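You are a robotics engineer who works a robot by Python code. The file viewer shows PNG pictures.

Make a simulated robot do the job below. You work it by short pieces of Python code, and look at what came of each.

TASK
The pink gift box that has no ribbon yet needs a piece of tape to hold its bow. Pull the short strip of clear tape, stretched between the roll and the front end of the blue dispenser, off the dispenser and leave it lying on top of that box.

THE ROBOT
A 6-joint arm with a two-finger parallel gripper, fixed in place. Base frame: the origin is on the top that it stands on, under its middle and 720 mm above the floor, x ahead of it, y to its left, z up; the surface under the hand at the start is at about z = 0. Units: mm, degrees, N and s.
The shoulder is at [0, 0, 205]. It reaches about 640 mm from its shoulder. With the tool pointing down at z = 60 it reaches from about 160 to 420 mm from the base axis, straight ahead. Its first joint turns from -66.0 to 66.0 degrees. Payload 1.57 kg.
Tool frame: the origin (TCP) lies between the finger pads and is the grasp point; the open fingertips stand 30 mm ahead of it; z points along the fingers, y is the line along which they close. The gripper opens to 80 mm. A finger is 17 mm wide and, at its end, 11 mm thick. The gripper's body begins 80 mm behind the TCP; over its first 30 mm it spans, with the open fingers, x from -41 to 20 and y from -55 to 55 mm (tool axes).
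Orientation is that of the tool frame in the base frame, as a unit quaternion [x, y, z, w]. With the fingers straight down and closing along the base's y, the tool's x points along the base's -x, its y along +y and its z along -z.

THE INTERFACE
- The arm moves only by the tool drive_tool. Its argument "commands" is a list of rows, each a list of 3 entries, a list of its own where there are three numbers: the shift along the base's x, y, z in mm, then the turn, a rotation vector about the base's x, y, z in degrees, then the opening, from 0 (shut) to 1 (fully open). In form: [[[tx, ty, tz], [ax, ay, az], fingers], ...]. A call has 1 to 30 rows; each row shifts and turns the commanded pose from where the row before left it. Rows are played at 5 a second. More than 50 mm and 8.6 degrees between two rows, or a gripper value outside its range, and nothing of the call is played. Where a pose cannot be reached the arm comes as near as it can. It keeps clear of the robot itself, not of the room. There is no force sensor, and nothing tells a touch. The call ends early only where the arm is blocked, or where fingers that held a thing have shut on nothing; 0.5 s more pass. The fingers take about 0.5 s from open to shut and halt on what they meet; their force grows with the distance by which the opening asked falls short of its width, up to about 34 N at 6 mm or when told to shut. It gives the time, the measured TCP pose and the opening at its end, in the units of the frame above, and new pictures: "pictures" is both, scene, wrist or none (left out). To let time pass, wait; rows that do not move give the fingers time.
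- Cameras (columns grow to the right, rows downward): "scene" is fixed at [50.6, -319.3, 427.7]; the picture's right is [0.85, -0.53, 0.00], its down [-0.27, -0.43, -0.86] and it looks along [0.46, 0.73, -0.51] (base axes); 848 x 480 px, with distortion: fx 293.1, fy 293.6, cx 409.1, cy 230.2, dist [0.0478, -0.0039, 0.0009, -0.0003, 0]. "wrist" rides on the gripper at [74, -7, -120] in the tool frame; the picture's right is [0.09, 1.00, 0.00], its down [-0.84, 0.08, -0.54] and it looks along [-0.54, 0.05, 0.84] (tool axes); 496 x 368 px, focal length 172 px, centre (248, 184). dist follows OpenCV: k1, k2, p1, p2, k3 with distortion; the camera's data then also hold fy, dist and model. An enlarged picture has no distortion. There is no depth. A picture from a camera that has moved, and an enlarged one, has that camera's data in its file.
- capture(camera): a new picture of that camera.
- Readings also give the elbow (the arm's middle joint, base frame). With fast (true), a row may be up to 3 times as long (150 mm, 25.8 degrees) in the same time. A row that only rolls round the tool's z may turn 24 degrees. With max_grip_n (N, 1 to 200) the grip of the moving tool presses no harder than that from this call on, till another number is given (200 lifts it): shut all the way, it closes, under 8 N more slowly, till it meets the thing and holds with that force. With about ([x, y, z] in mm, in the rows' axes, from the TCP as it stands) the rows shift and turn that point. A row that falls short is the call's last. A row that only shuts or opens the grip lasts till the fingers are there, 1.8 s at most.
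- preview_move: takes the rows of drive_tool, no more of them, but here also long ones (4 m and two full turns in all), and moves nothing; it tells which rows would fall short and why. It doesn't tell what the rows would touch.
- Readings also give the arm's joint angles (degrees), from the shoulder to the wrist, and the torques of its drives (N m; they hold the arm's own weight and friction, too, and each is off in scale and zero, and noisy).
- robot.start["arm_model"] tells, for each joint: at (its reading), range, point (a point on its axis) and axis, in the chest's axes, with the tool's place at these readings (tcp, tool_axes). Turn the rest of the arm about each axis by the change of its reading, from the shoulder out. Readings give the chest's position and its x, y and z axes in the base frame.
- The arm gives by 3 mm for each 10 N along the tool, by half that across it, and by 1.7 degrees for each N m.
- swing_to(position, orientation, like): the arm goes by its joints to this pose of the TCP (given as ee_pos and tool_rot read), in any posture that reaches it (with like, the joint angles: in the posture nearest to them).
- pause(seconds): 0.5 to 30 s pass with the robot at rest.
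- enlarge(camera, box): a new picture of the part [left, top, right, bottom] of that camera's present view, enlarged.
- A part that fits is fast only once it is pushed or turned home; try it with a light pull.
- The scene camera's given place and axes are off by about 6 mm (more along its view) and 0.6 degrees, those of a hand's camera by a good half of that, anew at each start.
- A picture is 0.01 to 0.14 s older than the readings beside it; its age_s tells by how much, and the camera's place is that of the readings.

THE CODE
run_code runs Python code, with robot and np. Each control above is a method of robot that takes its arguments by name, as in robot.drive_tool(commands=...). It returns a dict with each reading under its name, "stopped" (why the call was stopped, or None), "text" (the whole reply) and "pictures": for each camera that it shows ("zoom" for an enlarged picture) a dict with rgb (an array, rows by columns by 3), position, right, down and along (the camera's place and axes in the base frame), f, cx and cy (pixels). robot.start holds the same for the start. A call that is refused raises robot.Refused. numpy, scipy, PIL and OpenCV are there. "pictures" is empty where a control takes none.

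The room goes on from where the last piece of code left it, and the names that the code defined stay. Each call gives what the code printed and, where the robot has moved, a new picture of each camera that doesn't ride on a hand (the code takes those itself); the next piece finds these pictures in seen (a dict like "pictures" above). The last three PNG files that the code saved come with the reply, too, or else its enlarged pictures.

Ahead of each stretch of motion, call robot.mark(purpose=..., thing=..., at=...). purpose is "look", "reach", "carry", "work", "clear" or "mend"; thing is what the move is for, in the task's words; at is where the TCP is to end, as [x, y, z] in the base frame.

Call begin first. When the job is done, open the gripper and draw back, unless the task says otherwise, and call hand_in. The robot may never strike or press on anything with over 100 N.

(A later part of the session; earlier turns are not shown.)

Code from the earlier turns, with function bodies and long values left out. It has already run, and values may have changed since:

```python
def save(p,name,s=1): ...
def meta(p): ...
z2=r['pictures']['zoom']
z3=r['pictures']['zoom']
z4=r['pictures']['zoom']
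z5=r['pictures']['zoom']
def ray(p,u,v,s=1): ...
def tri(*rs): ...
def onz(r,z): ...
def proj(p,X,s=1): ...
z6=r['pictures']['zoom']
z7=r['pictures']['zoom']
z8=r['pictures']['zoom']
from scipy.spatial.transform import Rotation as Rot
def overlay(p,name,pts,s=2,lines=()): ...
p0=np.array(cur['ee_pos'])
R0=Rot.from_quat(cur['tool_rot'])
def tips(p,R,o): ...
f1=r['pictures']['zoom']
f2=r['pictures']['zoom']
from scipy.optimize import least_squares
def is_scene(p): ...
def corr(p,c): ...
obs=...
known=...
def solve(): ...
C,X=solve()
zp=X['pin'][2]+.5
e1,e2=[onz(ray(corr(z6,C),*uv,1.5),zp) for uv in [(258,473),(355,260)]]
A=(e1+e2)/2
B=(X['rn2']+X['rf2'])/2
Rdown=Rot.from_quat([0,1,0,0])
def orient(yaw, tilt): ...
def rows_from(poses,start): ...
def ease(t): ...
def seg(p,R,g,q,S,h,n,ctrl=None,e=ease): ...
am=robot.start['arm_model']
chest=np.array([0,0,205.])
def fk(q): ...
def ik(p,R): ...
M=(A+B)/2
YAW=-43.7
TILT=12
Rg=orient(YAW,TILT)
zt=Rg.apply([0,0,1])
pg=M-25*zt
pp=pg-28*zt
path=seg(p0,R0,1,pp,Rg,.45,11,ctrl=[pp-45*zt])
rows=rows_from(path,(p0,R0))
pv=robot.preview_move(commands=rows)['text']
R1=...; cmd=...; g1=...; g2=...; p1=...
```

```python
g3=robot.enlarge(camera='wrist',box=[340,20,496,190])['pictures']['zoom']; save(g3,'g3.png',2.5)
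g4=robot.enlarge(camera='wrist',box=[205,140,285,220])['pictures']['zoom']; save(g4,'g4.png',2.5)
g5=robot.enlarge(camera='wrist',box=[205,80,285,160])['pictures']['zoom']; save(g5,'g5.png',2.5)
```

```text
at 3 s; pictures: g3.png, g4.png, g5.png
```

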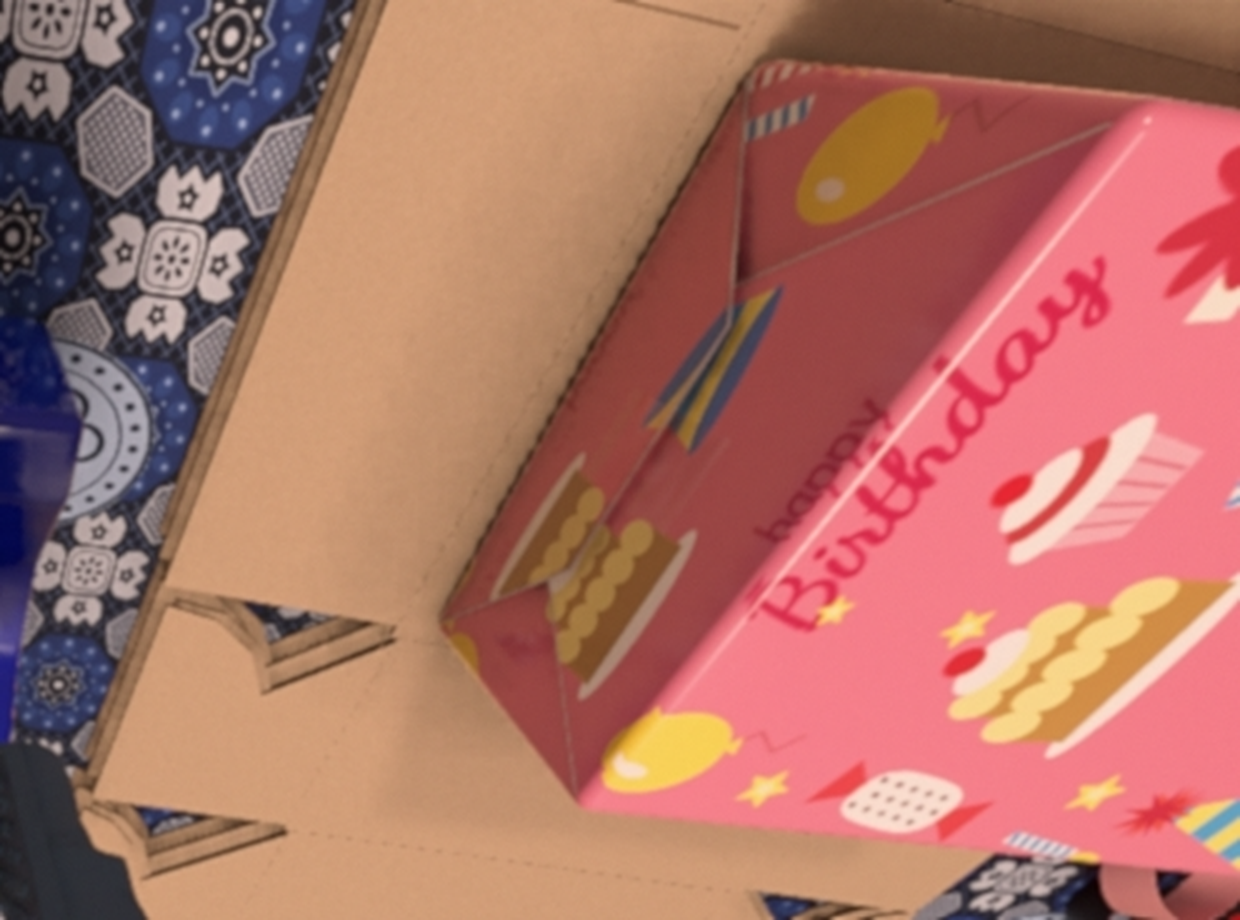

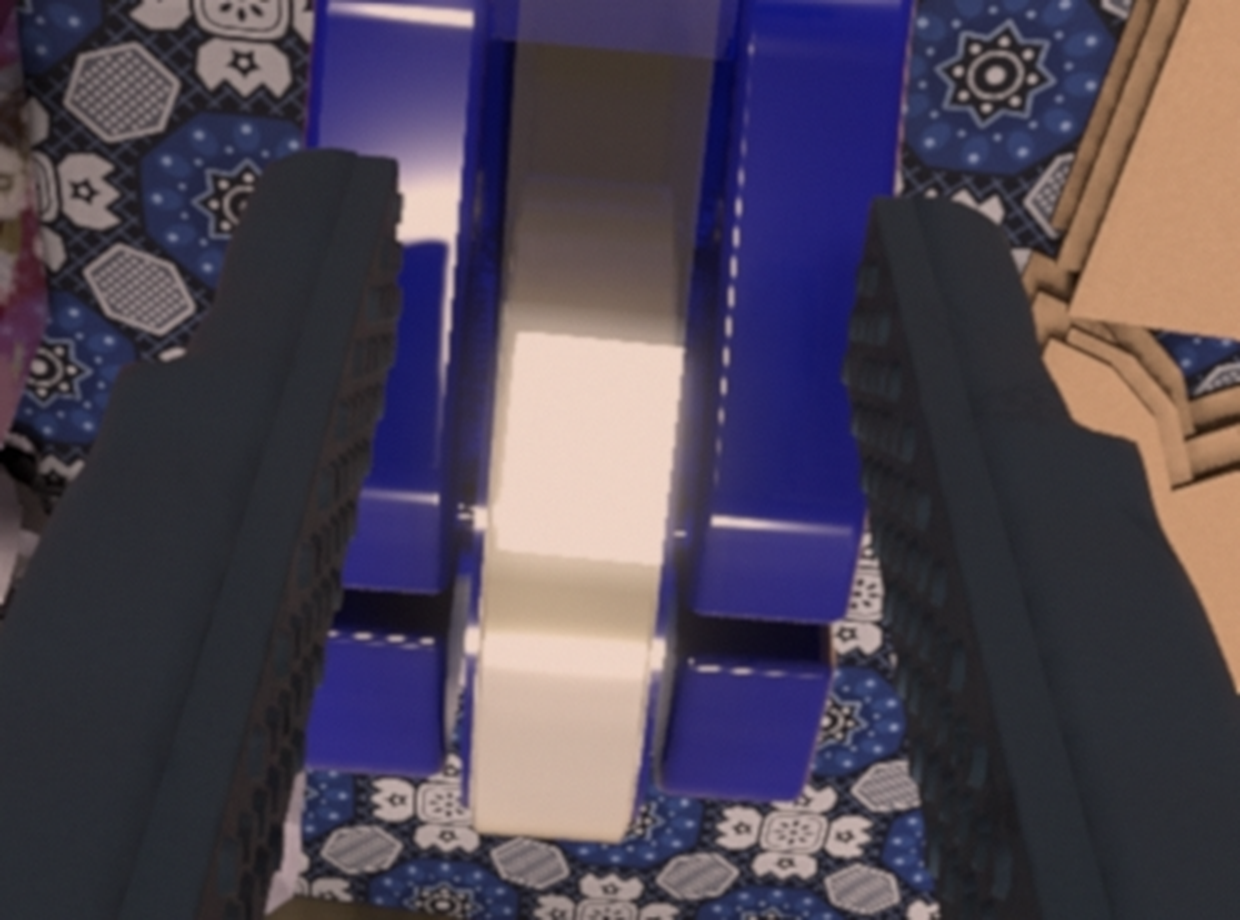

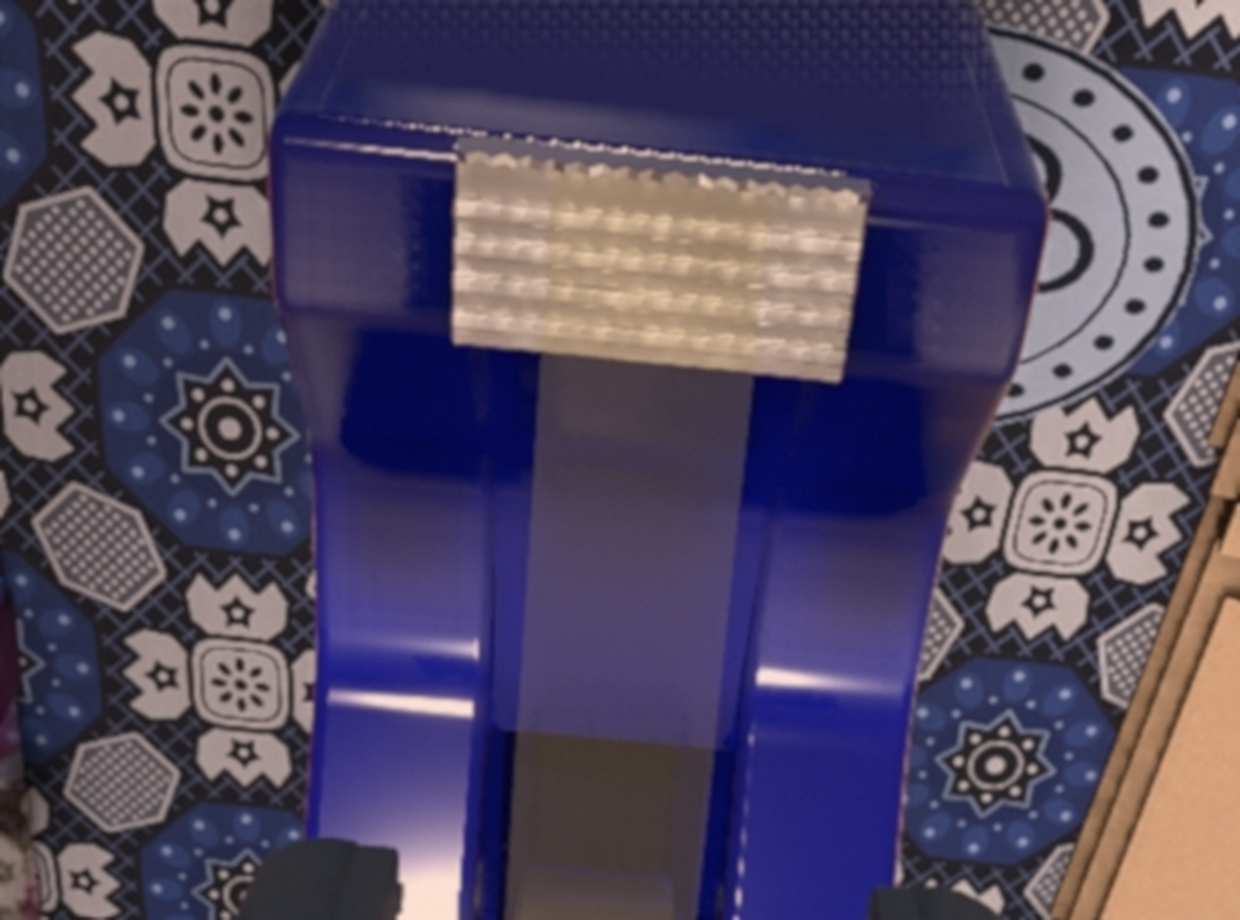

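```python
obs['pin'].append((g5,(453,343),2.5));obs['pif'].append((g5,(839,382),2.5));obs['pof'].append((g5,(865,200),2.5))
obs['ch'].append((g3,(963,663),2.5));obs['ch2'].append((g3,(1010,491),2.5));obs['st1'].append((g3,(968,628),2.5))
obs['st5']=[(f1,(536,677),1.5),(g3,(763,789),2.5)];obs['st6']=[(f1,(566,509),1.5),(g3,(1096,794),2.5)]
obs['T1']=[(g1,(198,420),1.5),(g3,(13,236),2.5),(z8,(1112,331),2.5)]
obs['T2']=[(g5,(229,428),2.5),(z8,(449,262),2.5)]
obs['T3']=[(g5,(995,765),2.5),(z4,(610,571),2)]
obs['n2']=[(g1,(908,302),1.5),(g2,(997,420),2.5),(f2,(606,54),2.5)]
for n in('T1','T2','T3','n2'): print(n,tri(*[ray(p,*uv,s) for p,uv,s in obs[n]]))
# finger observations: pic,uv,scale,pose index,sx,sy
poses=[(p0,R0,79.8),(p1,R1,37.0)]
fobs=[(f2,(297,229),2.5,0,1,-1),(f2,(304,338),2.5,0,-1,-1),(f2,(914,277),2.5,0,1,1),(f2,(888,383),2.5,0,-1,1),
(f1,(431,385),1.5,0,1,1),(f1,(511,362),1.5,0,-1,1),(f1,(703,605),1.5,0,1,-1),
(g4,(398,158),2.5,1,1,-1),(g4,(874,198),2.5,1,1,1),(g4,(844,378),2.5,1,-1,1),
(g1,(558,217),1.5,1,1,1),(g1,(652,217),1.5,1,-1,1),(g1,(588,392),1.5,1,-1,-1)]
pidx={id(p):0 for p in(z4,z5,z8,f2)};pidx.update({id(p):1 for p in(g2,g3,g4,g5)})
edges=[(g5,(540,360),2.5,-1),(g5,(515,735),2.5,-1),(g5,(752,380),2.5,1),(g5,(713,748),2.5,1),(g4,(682,350),2.5,1),(g4,(484,625),2.5,-1),(g4,(650,635),2.5,1),
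(z6,(270,473),1.5,-1),(z6,(1260,401),1.5,-1),(z6,(860,219),1.5,1),(z6,(370,259),1.5,1),(z7,(580,476),1.5,-1),(z7,(820,237),1.5,1),(z8,(765,182),2.5,-1),(z8,(875,338),2.5,1),(z8,(535,692),2.5,1)]
def solve2():
    names=list(obs);npz=len(poses)
    X0=np.array([tri(*[ray(p,*uv,s) for p,uv,s in obs[n]])[0] for n in names])
    def res(v):
        c=v[:12];fg=v[12:15];st=v[15:20];dp=v[20:20+6*npz].reshape(-1,6);X=v[20+6*npz:].reshape(-1,3)
        r=list(c/np.array([3,3,6,.4,.4,.4,2,2,3,.25,.25,.25]))+list(fg/np.array([.6,.8,.7]))+list((dp/np.array([.4,.4,.4,.12,.12,.12])).ravel())
        def cam(p):
            q=corr(p,c)
            if id(p) in pidx:
                i=pidx[id(p)];D=Rot.from_rotvec(np.radians(dp[i,3:]))
                q['position']=poses[i][0]+dp[i,:3]+D.apply(q['position']-poses[i][0])
                for k in('right','down','along'): q[k]=D.apply(q[k])
            return q
        cache={}
        def cm(p):
            if id(p) not in cache: cache[id(p)]=cam(p)
            return cache[id(p)]
        def e(p,uv,s,x,sig):
            q=cm(p); d=(x-q['position'])@q['along']
            return (proj(q,x,s)-uv)/s/p['f']*d/sig
        for n,x in zip(names,X):
            for p,uv,s in obs[n]: r+=list(e(p,uv,s,x,.3))
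        for p,uv,s,i,sx,sy in fobs:
            pp_,RR,o=poses[i];x=pp_+dp[i,:3]+(Rot.from_rotvec(np.radians(dp[i,3:]))*RR).apply([sx*(8.5+fg[0]),sy*(o/2+fg[1]),30+fg[2]])
            r+=list(e(p,uv,s,x,.3))
        yaw,sl=np.radians(st[2:4]);a=np.array([np.cos(yaw)*np.cos(sl),np.sin(yaw)*np.cos(sl),np.sin(sl)]);b=np.array([-np.sin(yaw),np.cos(yaw),0]);m=M0+b*st[0]+[0,0,st[1]]
        for p,uv,s,sg in edges:
            o,d=ray(cm(p),*uv,s);n=np.cross(d,a);n/=np.linalg.norm(n);r.append((m+sg*st[4]/2*b-o)@n/.25)
        for grp,sg in((('ch','ch2','st1','st2','st3','st4','st5','st6'),.3),(('pin','pif'),.2),(('T1','T2','T3'),.2)):
            zs=np.array([X[names.index(n)][2] for n in grp]); r+=list((zs-zs.mean())/sg)
        r.append(zs.mean()/1.5)
        return np.array(r)
    s=least_squares(res,np.r_[np.zeros(15),0,0,-43.7,19,18,np.zeros(6*npz),X0.ravel()],loss='soft_l1')
    print('cost',s.cost,'n',len(s.fun),'max',np.abs(s.fun).max()); print('cams',s.x[:12],'\nfinger',s.x[12:15],'\nstrip',s.x[15:20],'\npose',s.x[20:20+6*npz])
    return s.x,dict(zip(names,s.x[20+6*npz:].reshape(-1,3)))
M0=M.copy()
V,X=solve2();C=V[:12]
for k in X: print(k,X[k])
```

```text
T1 (array([150.57,  14.47,  43.78]), [10.2, 4.41, 13.75])
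T2 (array([157.35, -93.5 ,  -9.08]), [0.26, 0.26])
T3 (array([260.53, -41.51,  -7.41]), [0.55, 0.55])
n2 (array([292.56,   8.16,   4.11]), [1.72, 0.44, 1.48])
cost 200.97718615138814 n 179 max 106.07581489088608
cams [ 2.43 -1.03 -0.26  0.33 -0.15 -0.53  2.27  0.3   2.39 -0.05  0.03  0.5 ] 
finger [-0.3   0.73  0.11] 
strip [ -1.67  -2.13 -44.22  19.6   17.98] 
pose [-0.16 -0.49 -0.01 -0.06  0.14 -0.    0.12  0.54 -0.07 -0.03 -0.1  -0.01]
rn1 [222.02 -89.58 104.52]
rn2 [223.31 -90.8  105.33]
rf1 [233.99 -77.01 104.08]
rf2 [235.29 -78.16 104.68]
pin [153.07 -34.47  68.29]
pif [176.62 -10.24  68.26]
pof [165.82   0.18  68.25]
ch [304.86 117.39  88.  ]
ch2 [269.97 123.5   87.93]
st1 [296.43 118.02  87.87]
st2 [333.3  185.31  87.86]
st3 [312.23 183.42  87.97]
st4 [358.74 206.85  87.96]
notch [208.52 145.65   7.07]
st5 [317.86  85.45  87.85]
st6 [359.82 138.06  88.02]
T1 [157.98  14.53   1.28]
T2 [159.03 -86.16   1.18]
T3 [259.14 -37.4    1.18]
n2 [293.96   9.77   7.62]
at 3 s; pictures: none, as the robot has not moved
```

```python
obs['T1']=[(g3,(13,236),2.5),(z8,(1112,331),2.5)];obs['T4']=[(g1,(198,420),1.5),(g3,(231,37),2.5)]
V,X=solve2();C=V[:12]
for k in ('T1','T4','ch','pin','rn2','rf2'): print(k,X[k])
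st=V[15:20];yaw,sl=np.radians(st[2:4]);a=np.array([np.cos(yaw)*np.cos(sl),np.sin(yaw)*np.cos(sl),np.sin(sl)]);b=np.array([-np.sin(yaw),np.cos(yaw),0]);m=M0+b*st[0]+[0,0,st[1]]
e1,e2=[onz(ray(corr(z6,C),*uv,1.5),X['pin'][2]+.3) for uv in [(258,473),(355,260)]]
A=(e1+e2)/2;B=(X['rn2']+X['rf2'])/2
M=m+a*(((A+B)/2-m)@a);print(A,B,M,np.linalg.norm(B-A))
print('strip centre in tool',R1.inv().apply(M-p1-V[26:29]),R1.inv().apply(a))
bx=np.array([onz(ray(corr(z2,C),*uv),X['ch'][2]) for uv in [(237,245),(497,281),(563,99),(345,77)]]);print(bx,bx.mean(0))
```

```text
cost 30.564100126711207 n 181 max 3.1361657704394914
cams [ 3.27 -1.3  -1.16  0.35 -0.25 -0.41  2.42  0.61  1.44 -0.01  0.01  0.44] 
finger [-0.31  0.82 -0.2 ] 
strip [ -1.82  -1.75 -44.19  19.45  18.  ] 
pose [-0.11 -0.36  0.02 -0.03  0.05  0.    0.07  0.4   0.01 -0.02 -0.02 -0.02]
T1 [157.69  14.38  -0.79]
T4 [157.22  64.93  -0.59]
ch [304.91 117.92  88.13]
pin [152.78 -34.46  68.6 ]
rn2 [223.21 -90.93 105.62]
rf2 [235.22 -78.25 104.94]
[153.61 -11.96  68.9 ] [229.22 -84.59 105.28] [191.43 -48.29  87.02] 110.97520815258432
strip centre in tool [ 0.76 -2.19 54.49] [-0.99 -0.01 -0.13]
[[219.08 133.79  88.13]
 [300.96  54.3   88.13]
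 [412.72 165.64  88.13]
 [327.94 244.43  88.13]] [315.17 149.54  88.13]
at 3 s; pictures: none, as the robot has not moved
```

```python
YAW=float(st[2]);SL=float(st[3])
Rg=orient(YAW,TILT);zt=Rg.apply([0,0,1]);pg=M-24.5*zt-0.5*b
path=seg(*cmd,.45,pg,Rg,.36,5,ctrl=[pg-14*zt]);rows=rows_from(path,cmd)
pv=robot.preview_move(commands=rows)['text'];print(pv)
if pv.startswith('every'):
    robot.mark(purpose='reach',thing='short strip of clear tape',at=[float(x) for x in pg])
    cur=robot.drive_tool(commands=rows);print(cur['text']);cmd=(pg,Rg);print(pg,Rg.as_quat())
    p2=np.array(cur['ee_pos']);R2=Rot.from_quat(cur['tool_rot'])
    print('strip in tool',R2.inv().apply(M-p2))
    sl_=[(M-55*a+s*9*b,M+55*a+s*9*b) for s in(-1,1)]
    h1=robot.enlarge(camera='scene',box=[345,300,440,365])['pictures']['zoom']; overlay(corr(h1,C),'h1.png',tips(p2,R2,cur['opening']),1.5)
    h2=robot.enlarge(camera='wrist',box=[210,125,285,200])['pictures']['zoom']; overlay(corr(h2,C),'h2.png',tips(p2,R2,cur['opening'])+[M+9*b,M-9*b],2.5)
```

```text
every row is in reach
time: 4.1
ee_pos: [187.0, -44.2, 111.2]
tool_rot: [0.372, 0.922, -0.042, 0.097]
opening: 30.1
joint angles: [-9.7, -8.4, 0.0, 143.7, -16.1, 38.7, 65.8]
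joint torques: [-0.03, -1.07, 0.16, -1.69, -0.52, -0.16, 0.1]
elbow: [-9.2, 0.8, 433.3]
joints allow a turn about the tool's z of: [100.0, -230.0]
chest position: [0.1, -0.8, 206.6]
chest axes: [[1.0, 0.0, 0.0], [0.0, 1.0, 0.0], [0.0, 0.0, 1.0]]
[187.43 -45.1  110.98] [ 0.37  0.92 -0.04  0.1 ]
strip in tool [-0.81  0.26 24.91]
at 4 s; pictures: scene, h1.png, h2.png
```

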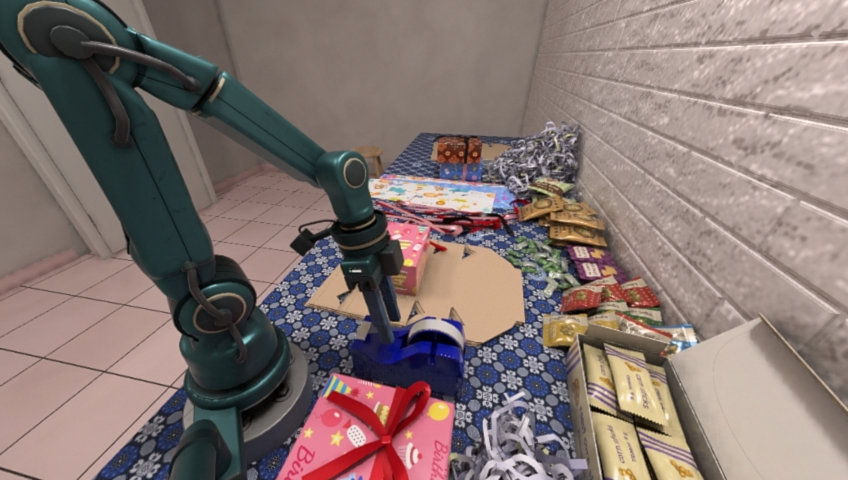

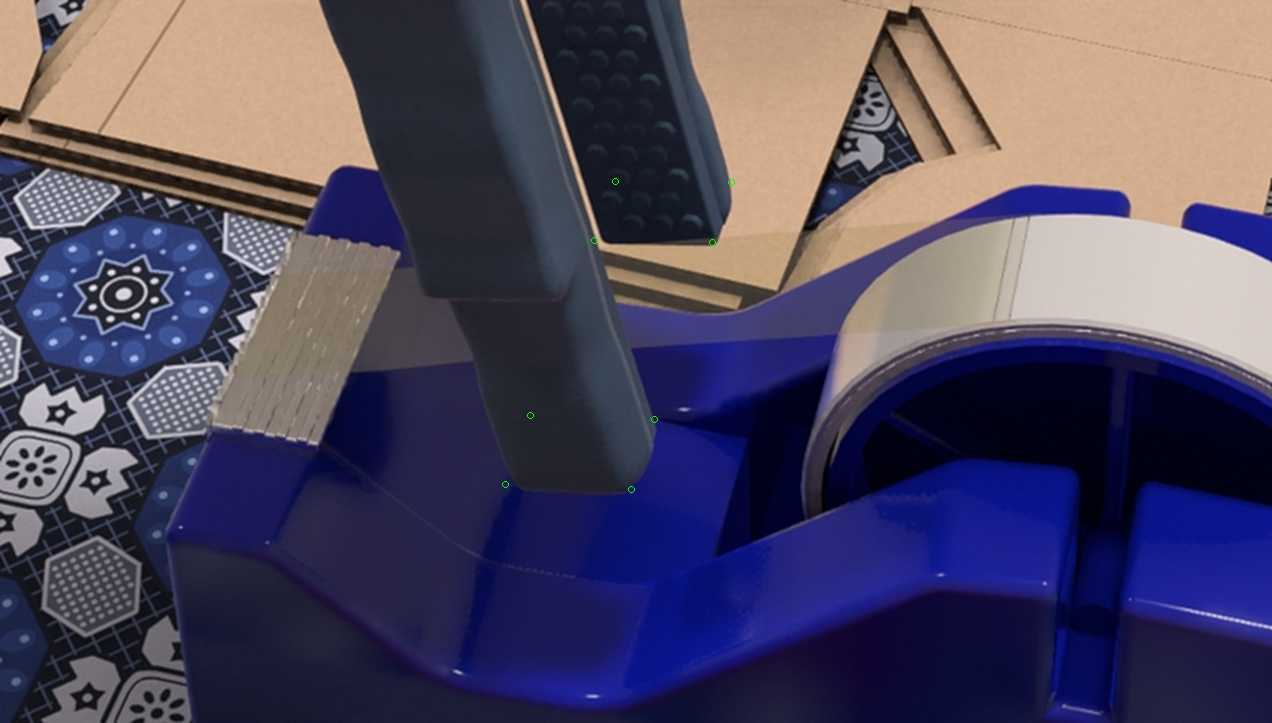

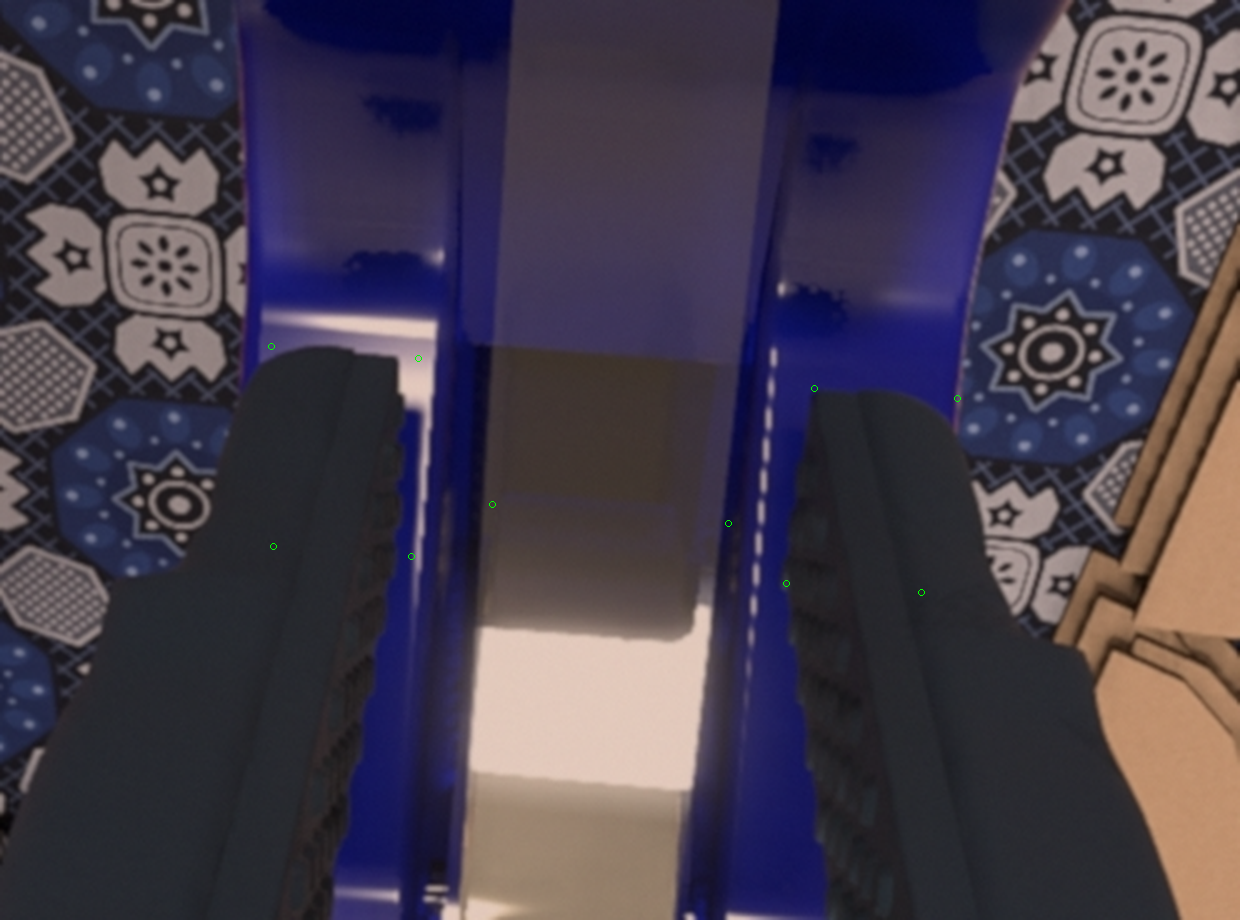

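```python
cur=robot.drive_tool(commands=[[[0,0,0],[0,0,0],0]],max_grip_n=7);print(cur['text'])
h3=robot.enlarge(camera='scene',box=[345,300,440,365])['pictures']['zoom']; save(h3,'h3.png',1.5)
h4=robot.enlarge(camera='wrist',box=[185,80,310,205])['pictures']['zoom']; save(h4,'h4.png',2.5)
```

```text
time: 5.5
ee_pos: [187.1, -44.1, 111.1]
tool_rot: [0.372, 0.922, -0.041, 0.098]
opening: 17.7
joint angles: [-9.7, -8.3, 0.0, 143.8, -16.1, 38.6, 65.8]
joint torques: [-0.14, -1.51, 0.21, -2.08, -0.44, -0.1, 0.08]
elbow: [-9.2, 0.8, 433.3]
joints allow a turn about the tool's z of: [100.0, -230.0]
chest position: [0.1, -0.8, 206.6]
chest axes: [[1.0, 0.0, 0.0], [0.0, 1.0, 0.0], [0.0, 0.0, 1.0]]
at 6 s; pictures: scene, h3.png, h4.png
```

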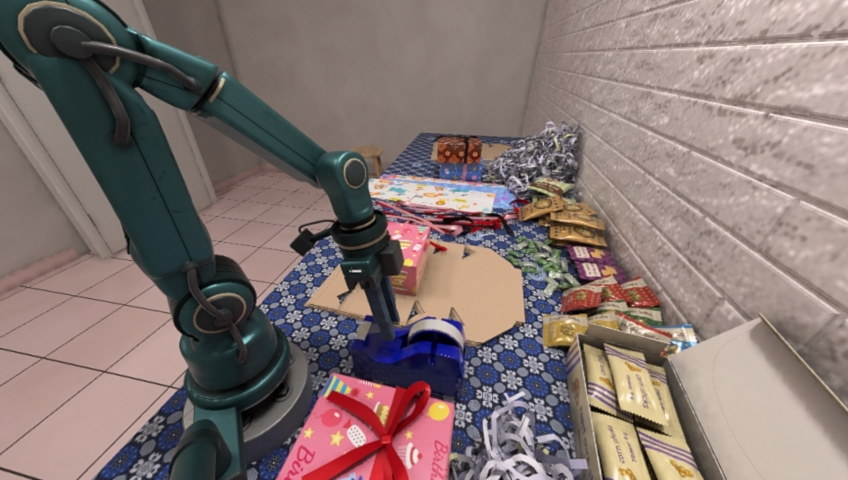

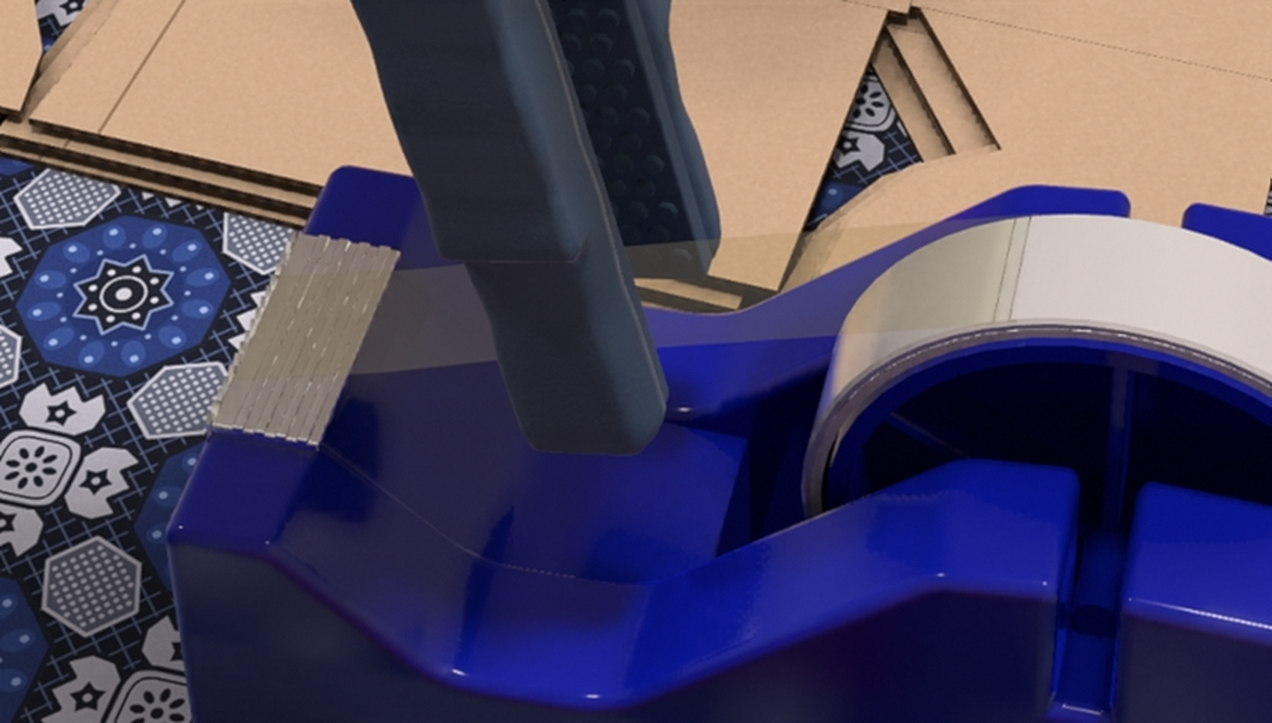

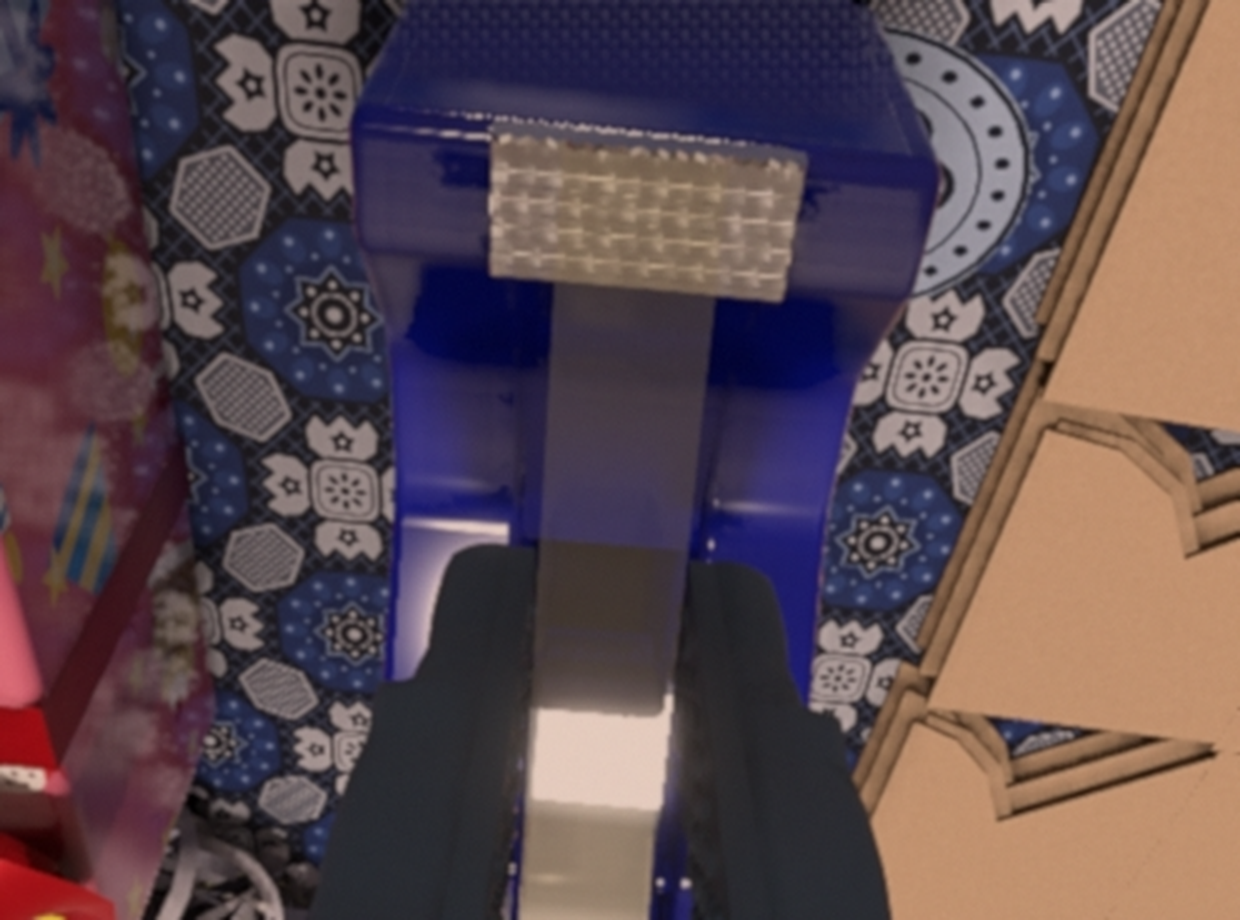

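```python
pl=cmd[0]+np.array([-1,1,28.])
rows=rows_from(seg(*cmd,0,pl,Rg,0,7,e=lambda t:ease(t)**1.3),cmd)
robot.mark(purpose='work',thing='short strip of clear tape',at=[float(x) for x in pl])
cur=robot.drive_tool(commands=rows);print(cur['text']);cmd=(pl,Rg)
p3=np.array(cur['ee_pos']);R3=Rot.from_quat(cur['tool_rot'])
h5=robot.enlarge(camera='scene',box=[345,295,440,360])['pictures']['zoom']; save(h5,'h5.png',1.5)
h6=robot.enlarge(camera='wrist',box=[180,80,315,225])['pictures']['zoom']; save(h6,'h6.png',2.5)
```

```text
time: 7.3
ee_pos: [186.5, -43.7, 138.2]
tool_rot: [0.372, 0.922, -0.042, 0.097]
opening: 17.8
joint angles: [-10.2, -12.9, 0.0, 137.6, -13.3, 49.1, 62.5]
joint torques: [0.03, -2.0, 0.13, -2.52, -0.45, 0.0, 0.01]
elbow: [-27.8, -5.4, 430.8]
joints allow a turn about the tool's z of: [110.0, -230.0]
chest position: [0.1, -0.8, 206.6]
chest axes: [[1.0, 0.0, 0.0], [0.0, 1.0, 0.0], [0.0, 0.0, 1.0]]
at 7 s; pictures: scene, h5.png, h6.png
```

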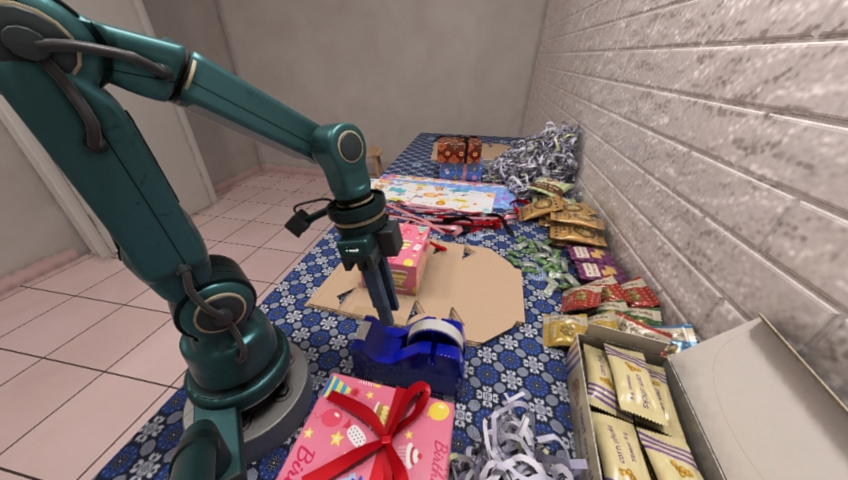

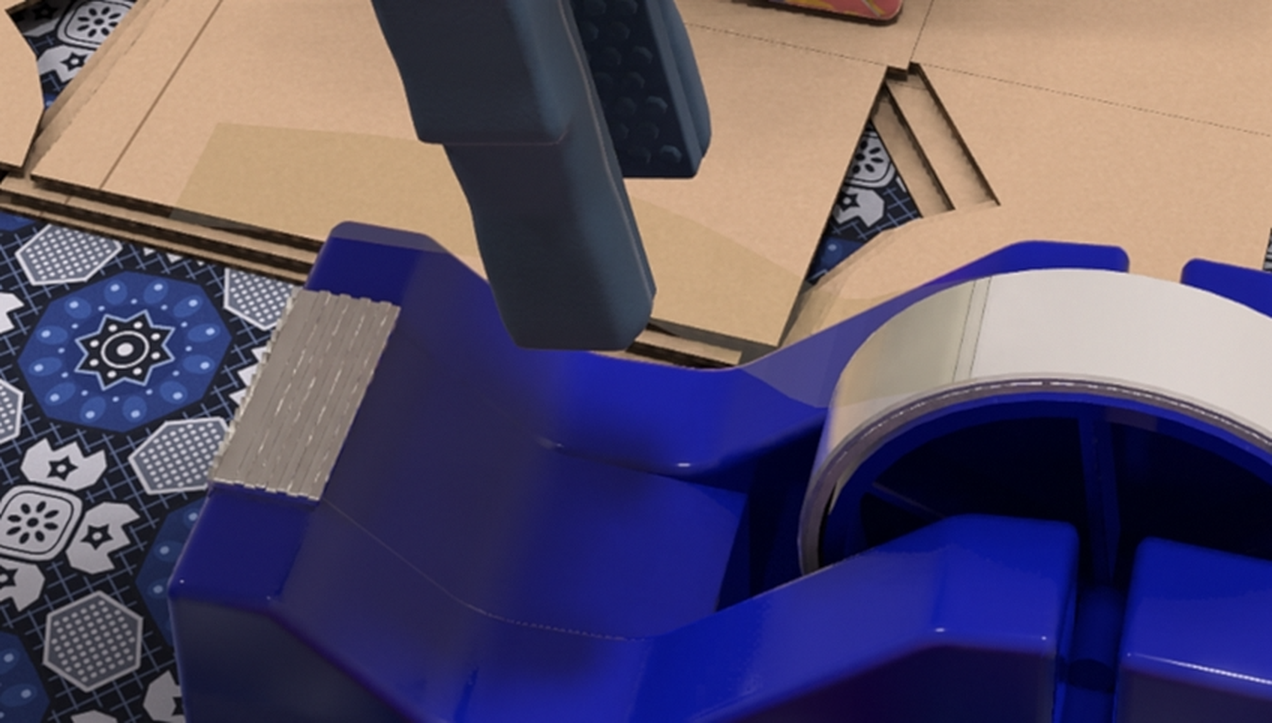

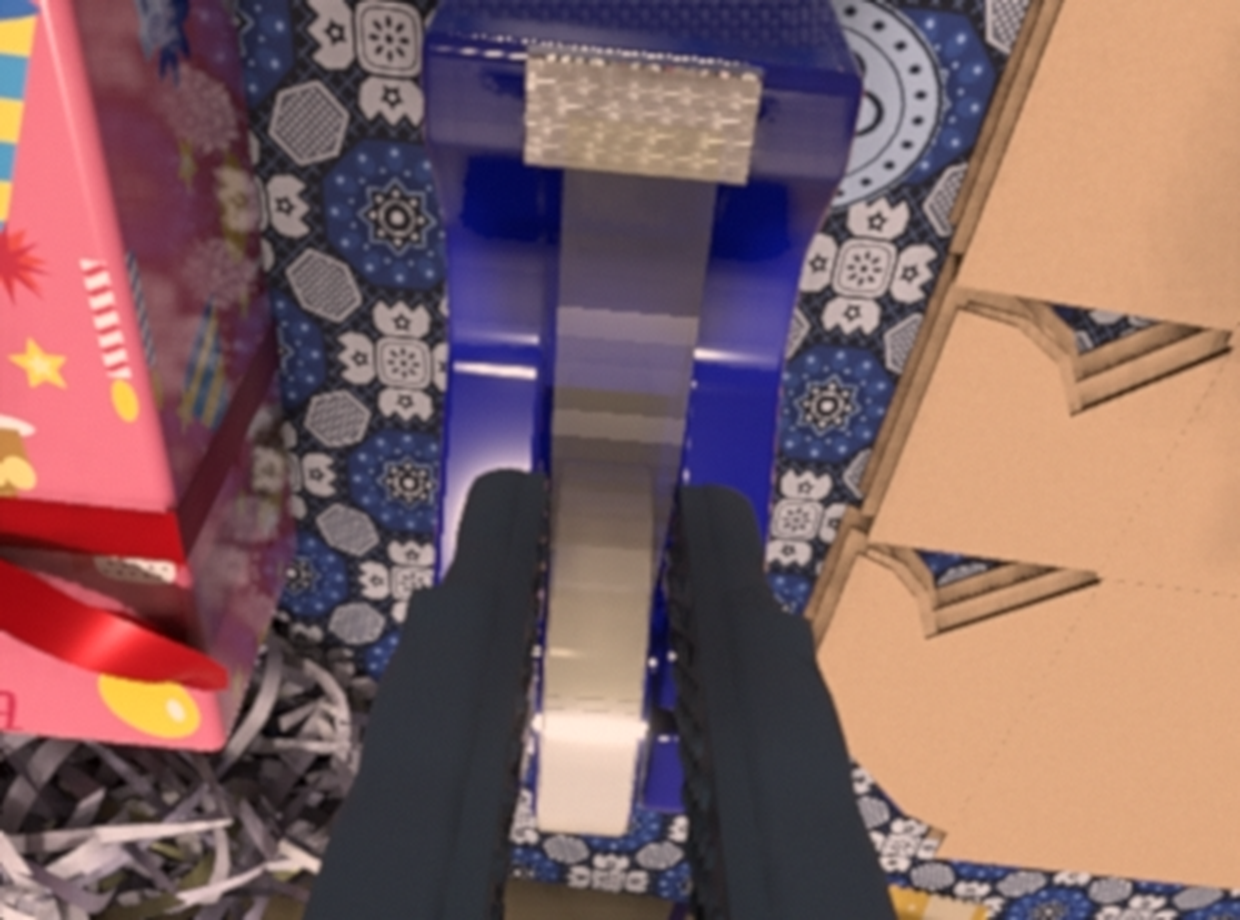

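```python
ah=np.array([np.cos(yaw),np.sin(yaw),0])
def onb(r,off):
    o,d=r;x=o+d*((M+off*b-o)@b)/(d@b);return np.array([(x-M)@ah,x[2]])
def sz(x): return np.array([(x-M)@ah,x[2]])
q=corr(h5,C)
print('far',[onb(ray(q,*uv,1.5),9) for uv in [(215,123),(340,130),(440,142),(630,197),(715,225),(800,275),(840,300),(975,280),(990,277)]])
print('near',[onb(ray(q,*uv,1.5),-9) for uv in [(168,220),(440,248),(650,318),(745,366),(795,403),(825,408),(955,376),(972,373)]])
print('tips',[sz(p3+R3.apply([x,0,30])) for x in (8.5,-8.5)], onb(ray(q,695,177,1.5),9.7))
k1=robot.enlarge(camera='scene',box=[380,300,425,335])['pictures']['zoom']; save(k1,'k1.png',1.5)
k2=robot.enlarge(camera='scene',box=[350,296,395,330])['pictures']['zoom']; save(k2,'k2.png',1.5)
k3=robot.enlarge(camera='wrist',box=[220,135,275,200])['pictures']['zoom']; save(k3,'k3.png',2.5)
```

```text
far [array([-58.4 , 106.73]), array([-40.53, 109.38]), array([-26.57, 110.3 ]), array([ -0.73, 106.18]), array([ 10.71, 103.74]), array([22.12, 97.27]), array([27.5 , 93.95]), array([ 45.28, 101.89]), array([ 47.21, 102.9 ])]
near [array([-57.7 , 107.11]), array([-20.59, 110.77]), array([  6.83, 104.87]), array([19.12, 99.27]), array([25.6 , 94.18]), array([29.5 , 94.26]), array([ 45.98, 104.22]), array([ 48.09, 105.29])]
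tips [array([ -8.74, 107.08]), array([  7.88, 110.66])] [  7.95 111.05]
at 7 s; pictures: k1.png, k2.png, k3.png
```

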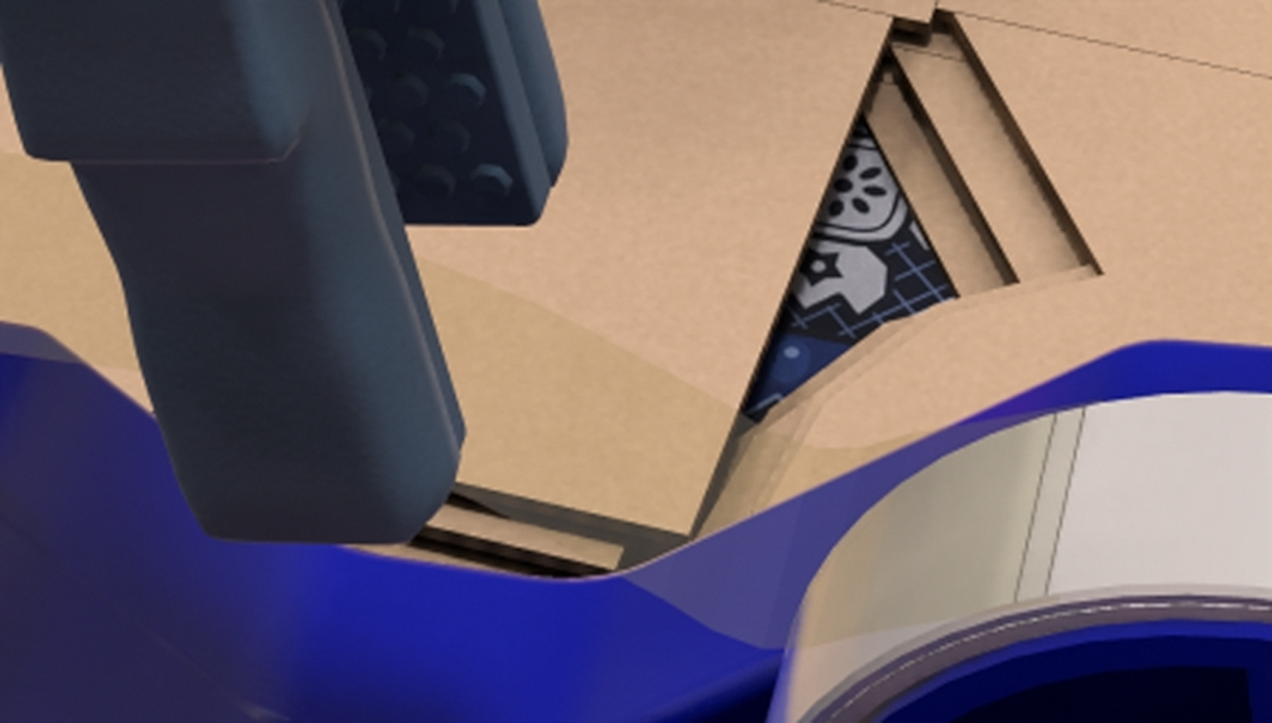

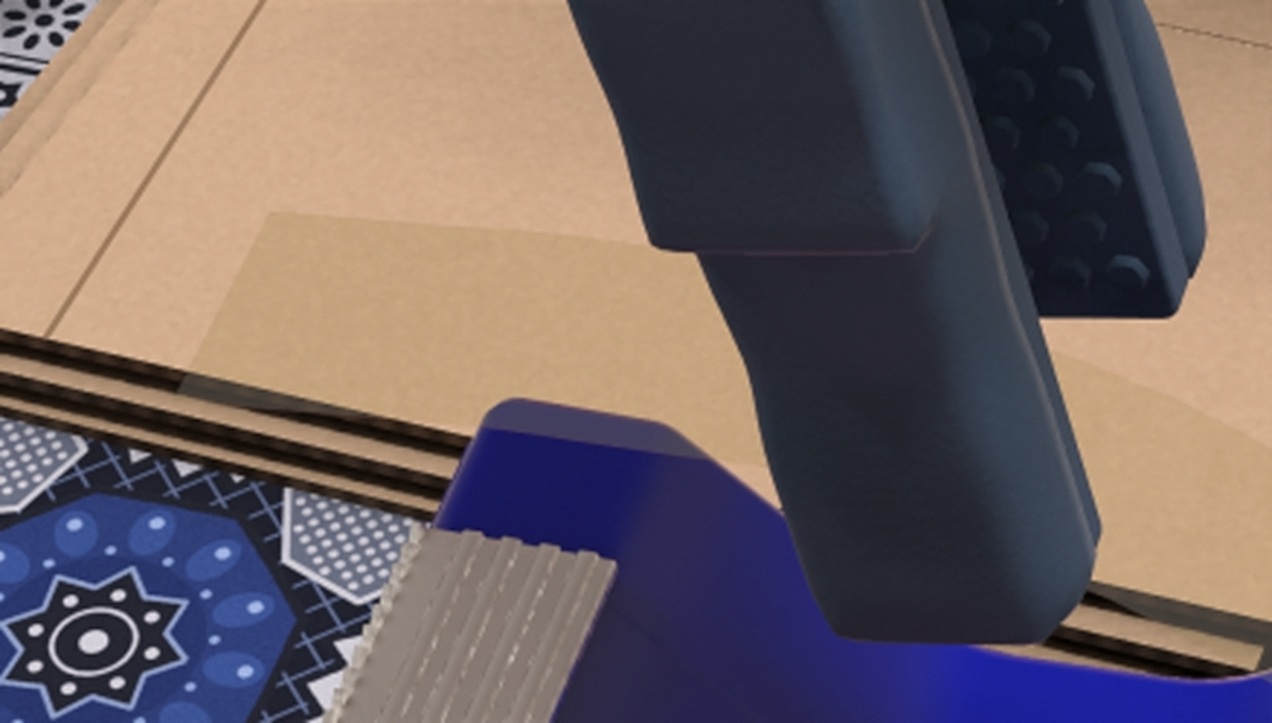

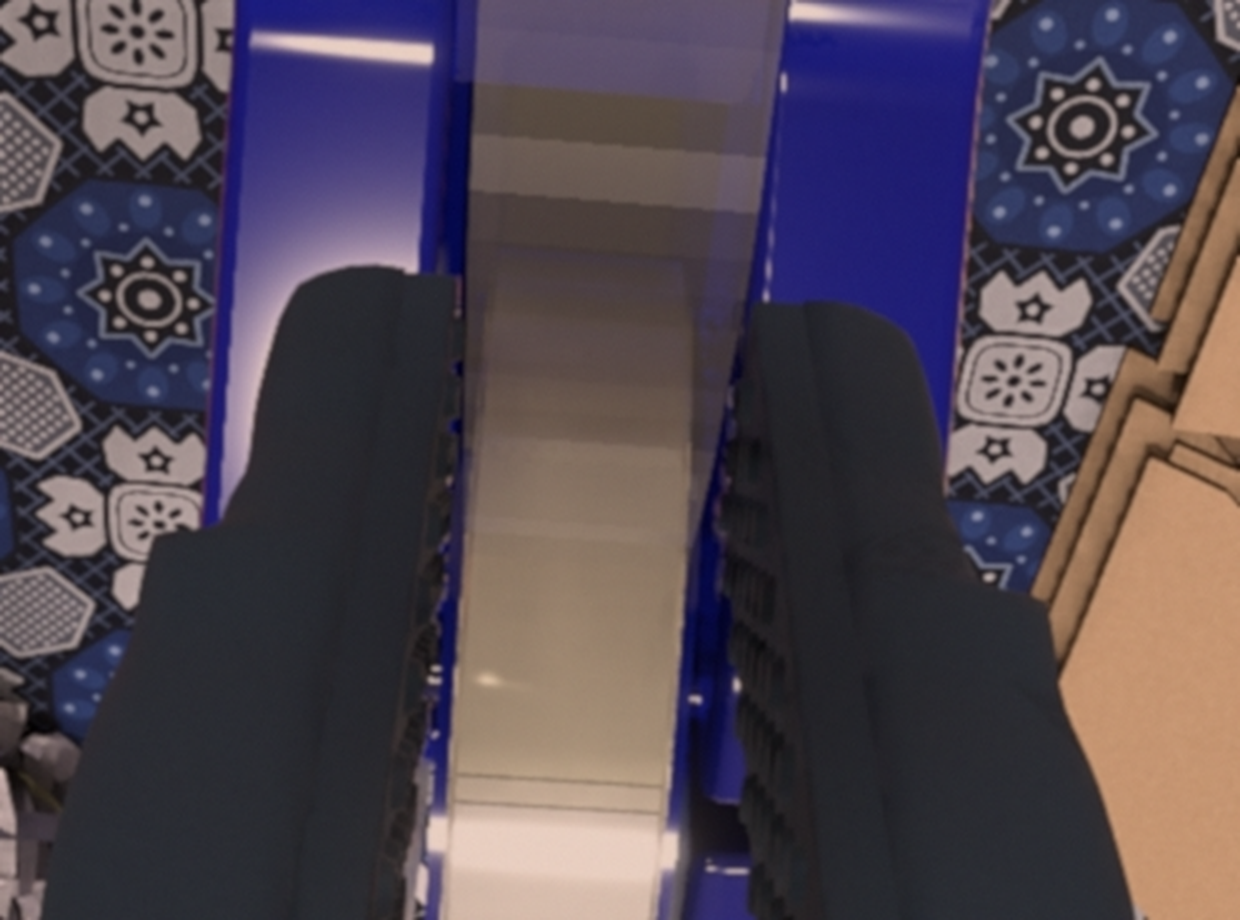

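```python
tip=cmd[0]+cmd[1].apply([0,0,30])
Rn=orient(YAW,9);tipn=tip-2.2*ah+np.array([0,0,-21.]);pn=tipn-Rn.apply([0,0,30])
rows=rows_from(seg(*cmd,0,pn,Rn,0,5,ctrl=[(cmd[0]+pn)/2-3.5*ah]),cmd)+[[[0,0,0],[0,0,0],.33]]
pv=robot.preview_move(commands=rows)['text'];print(pv)
if pv.startswith('every'):
    robot.mark(purpose='mend',thing='short strip of clear tape',at=[float(x) for x in pn])
    cur=robot.drive_tool(commands=rows);print(cur['text']);cmd=(pn,Rn);print(pn)
    p4=np.array(cur['ee_pos']);R4=Rot.from_quat(cur['tool_rot'])
    m1=robot.enlarge(camera='scene',box=[345,300,440,365])['pictures']['zoom']; save(m1,'m1.png',1.5)
    m2=robot.enlarge(camera='wrist',box=[185,80,310,205])['pictures']['zoom']; save(m2,'m2.png',2.5)
```

```text
every row is in reach
time: 8.8
ee_pos: [185.3, -43.4, 118.6]
tool_rot: [0.375, 0.924, -0.032, 0.07]
opening: 26.7
joint angles: [-7.2, -7.4, 0.0, 138.3, -10.2, 44.4, 58.2]
joint torques: [-0.29, -2.15, 0.15, -2.27, -0.47, -0.04, 0.05]
elbow: [-5.5, -2.2, 434.0]
joints allow a turn about the tool's z of: [110.0, -230.0]
chest position: [0.1, -0.8, 206.6]
chest axes: [[1.0, 0.0, 0.0], [0.0, 1.0, 0.0], [0.0, 0.0, 1.0]]
[185.96 -43.64 118.27]
at 9 s; pictures: scene, m1.png, m2.png
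```

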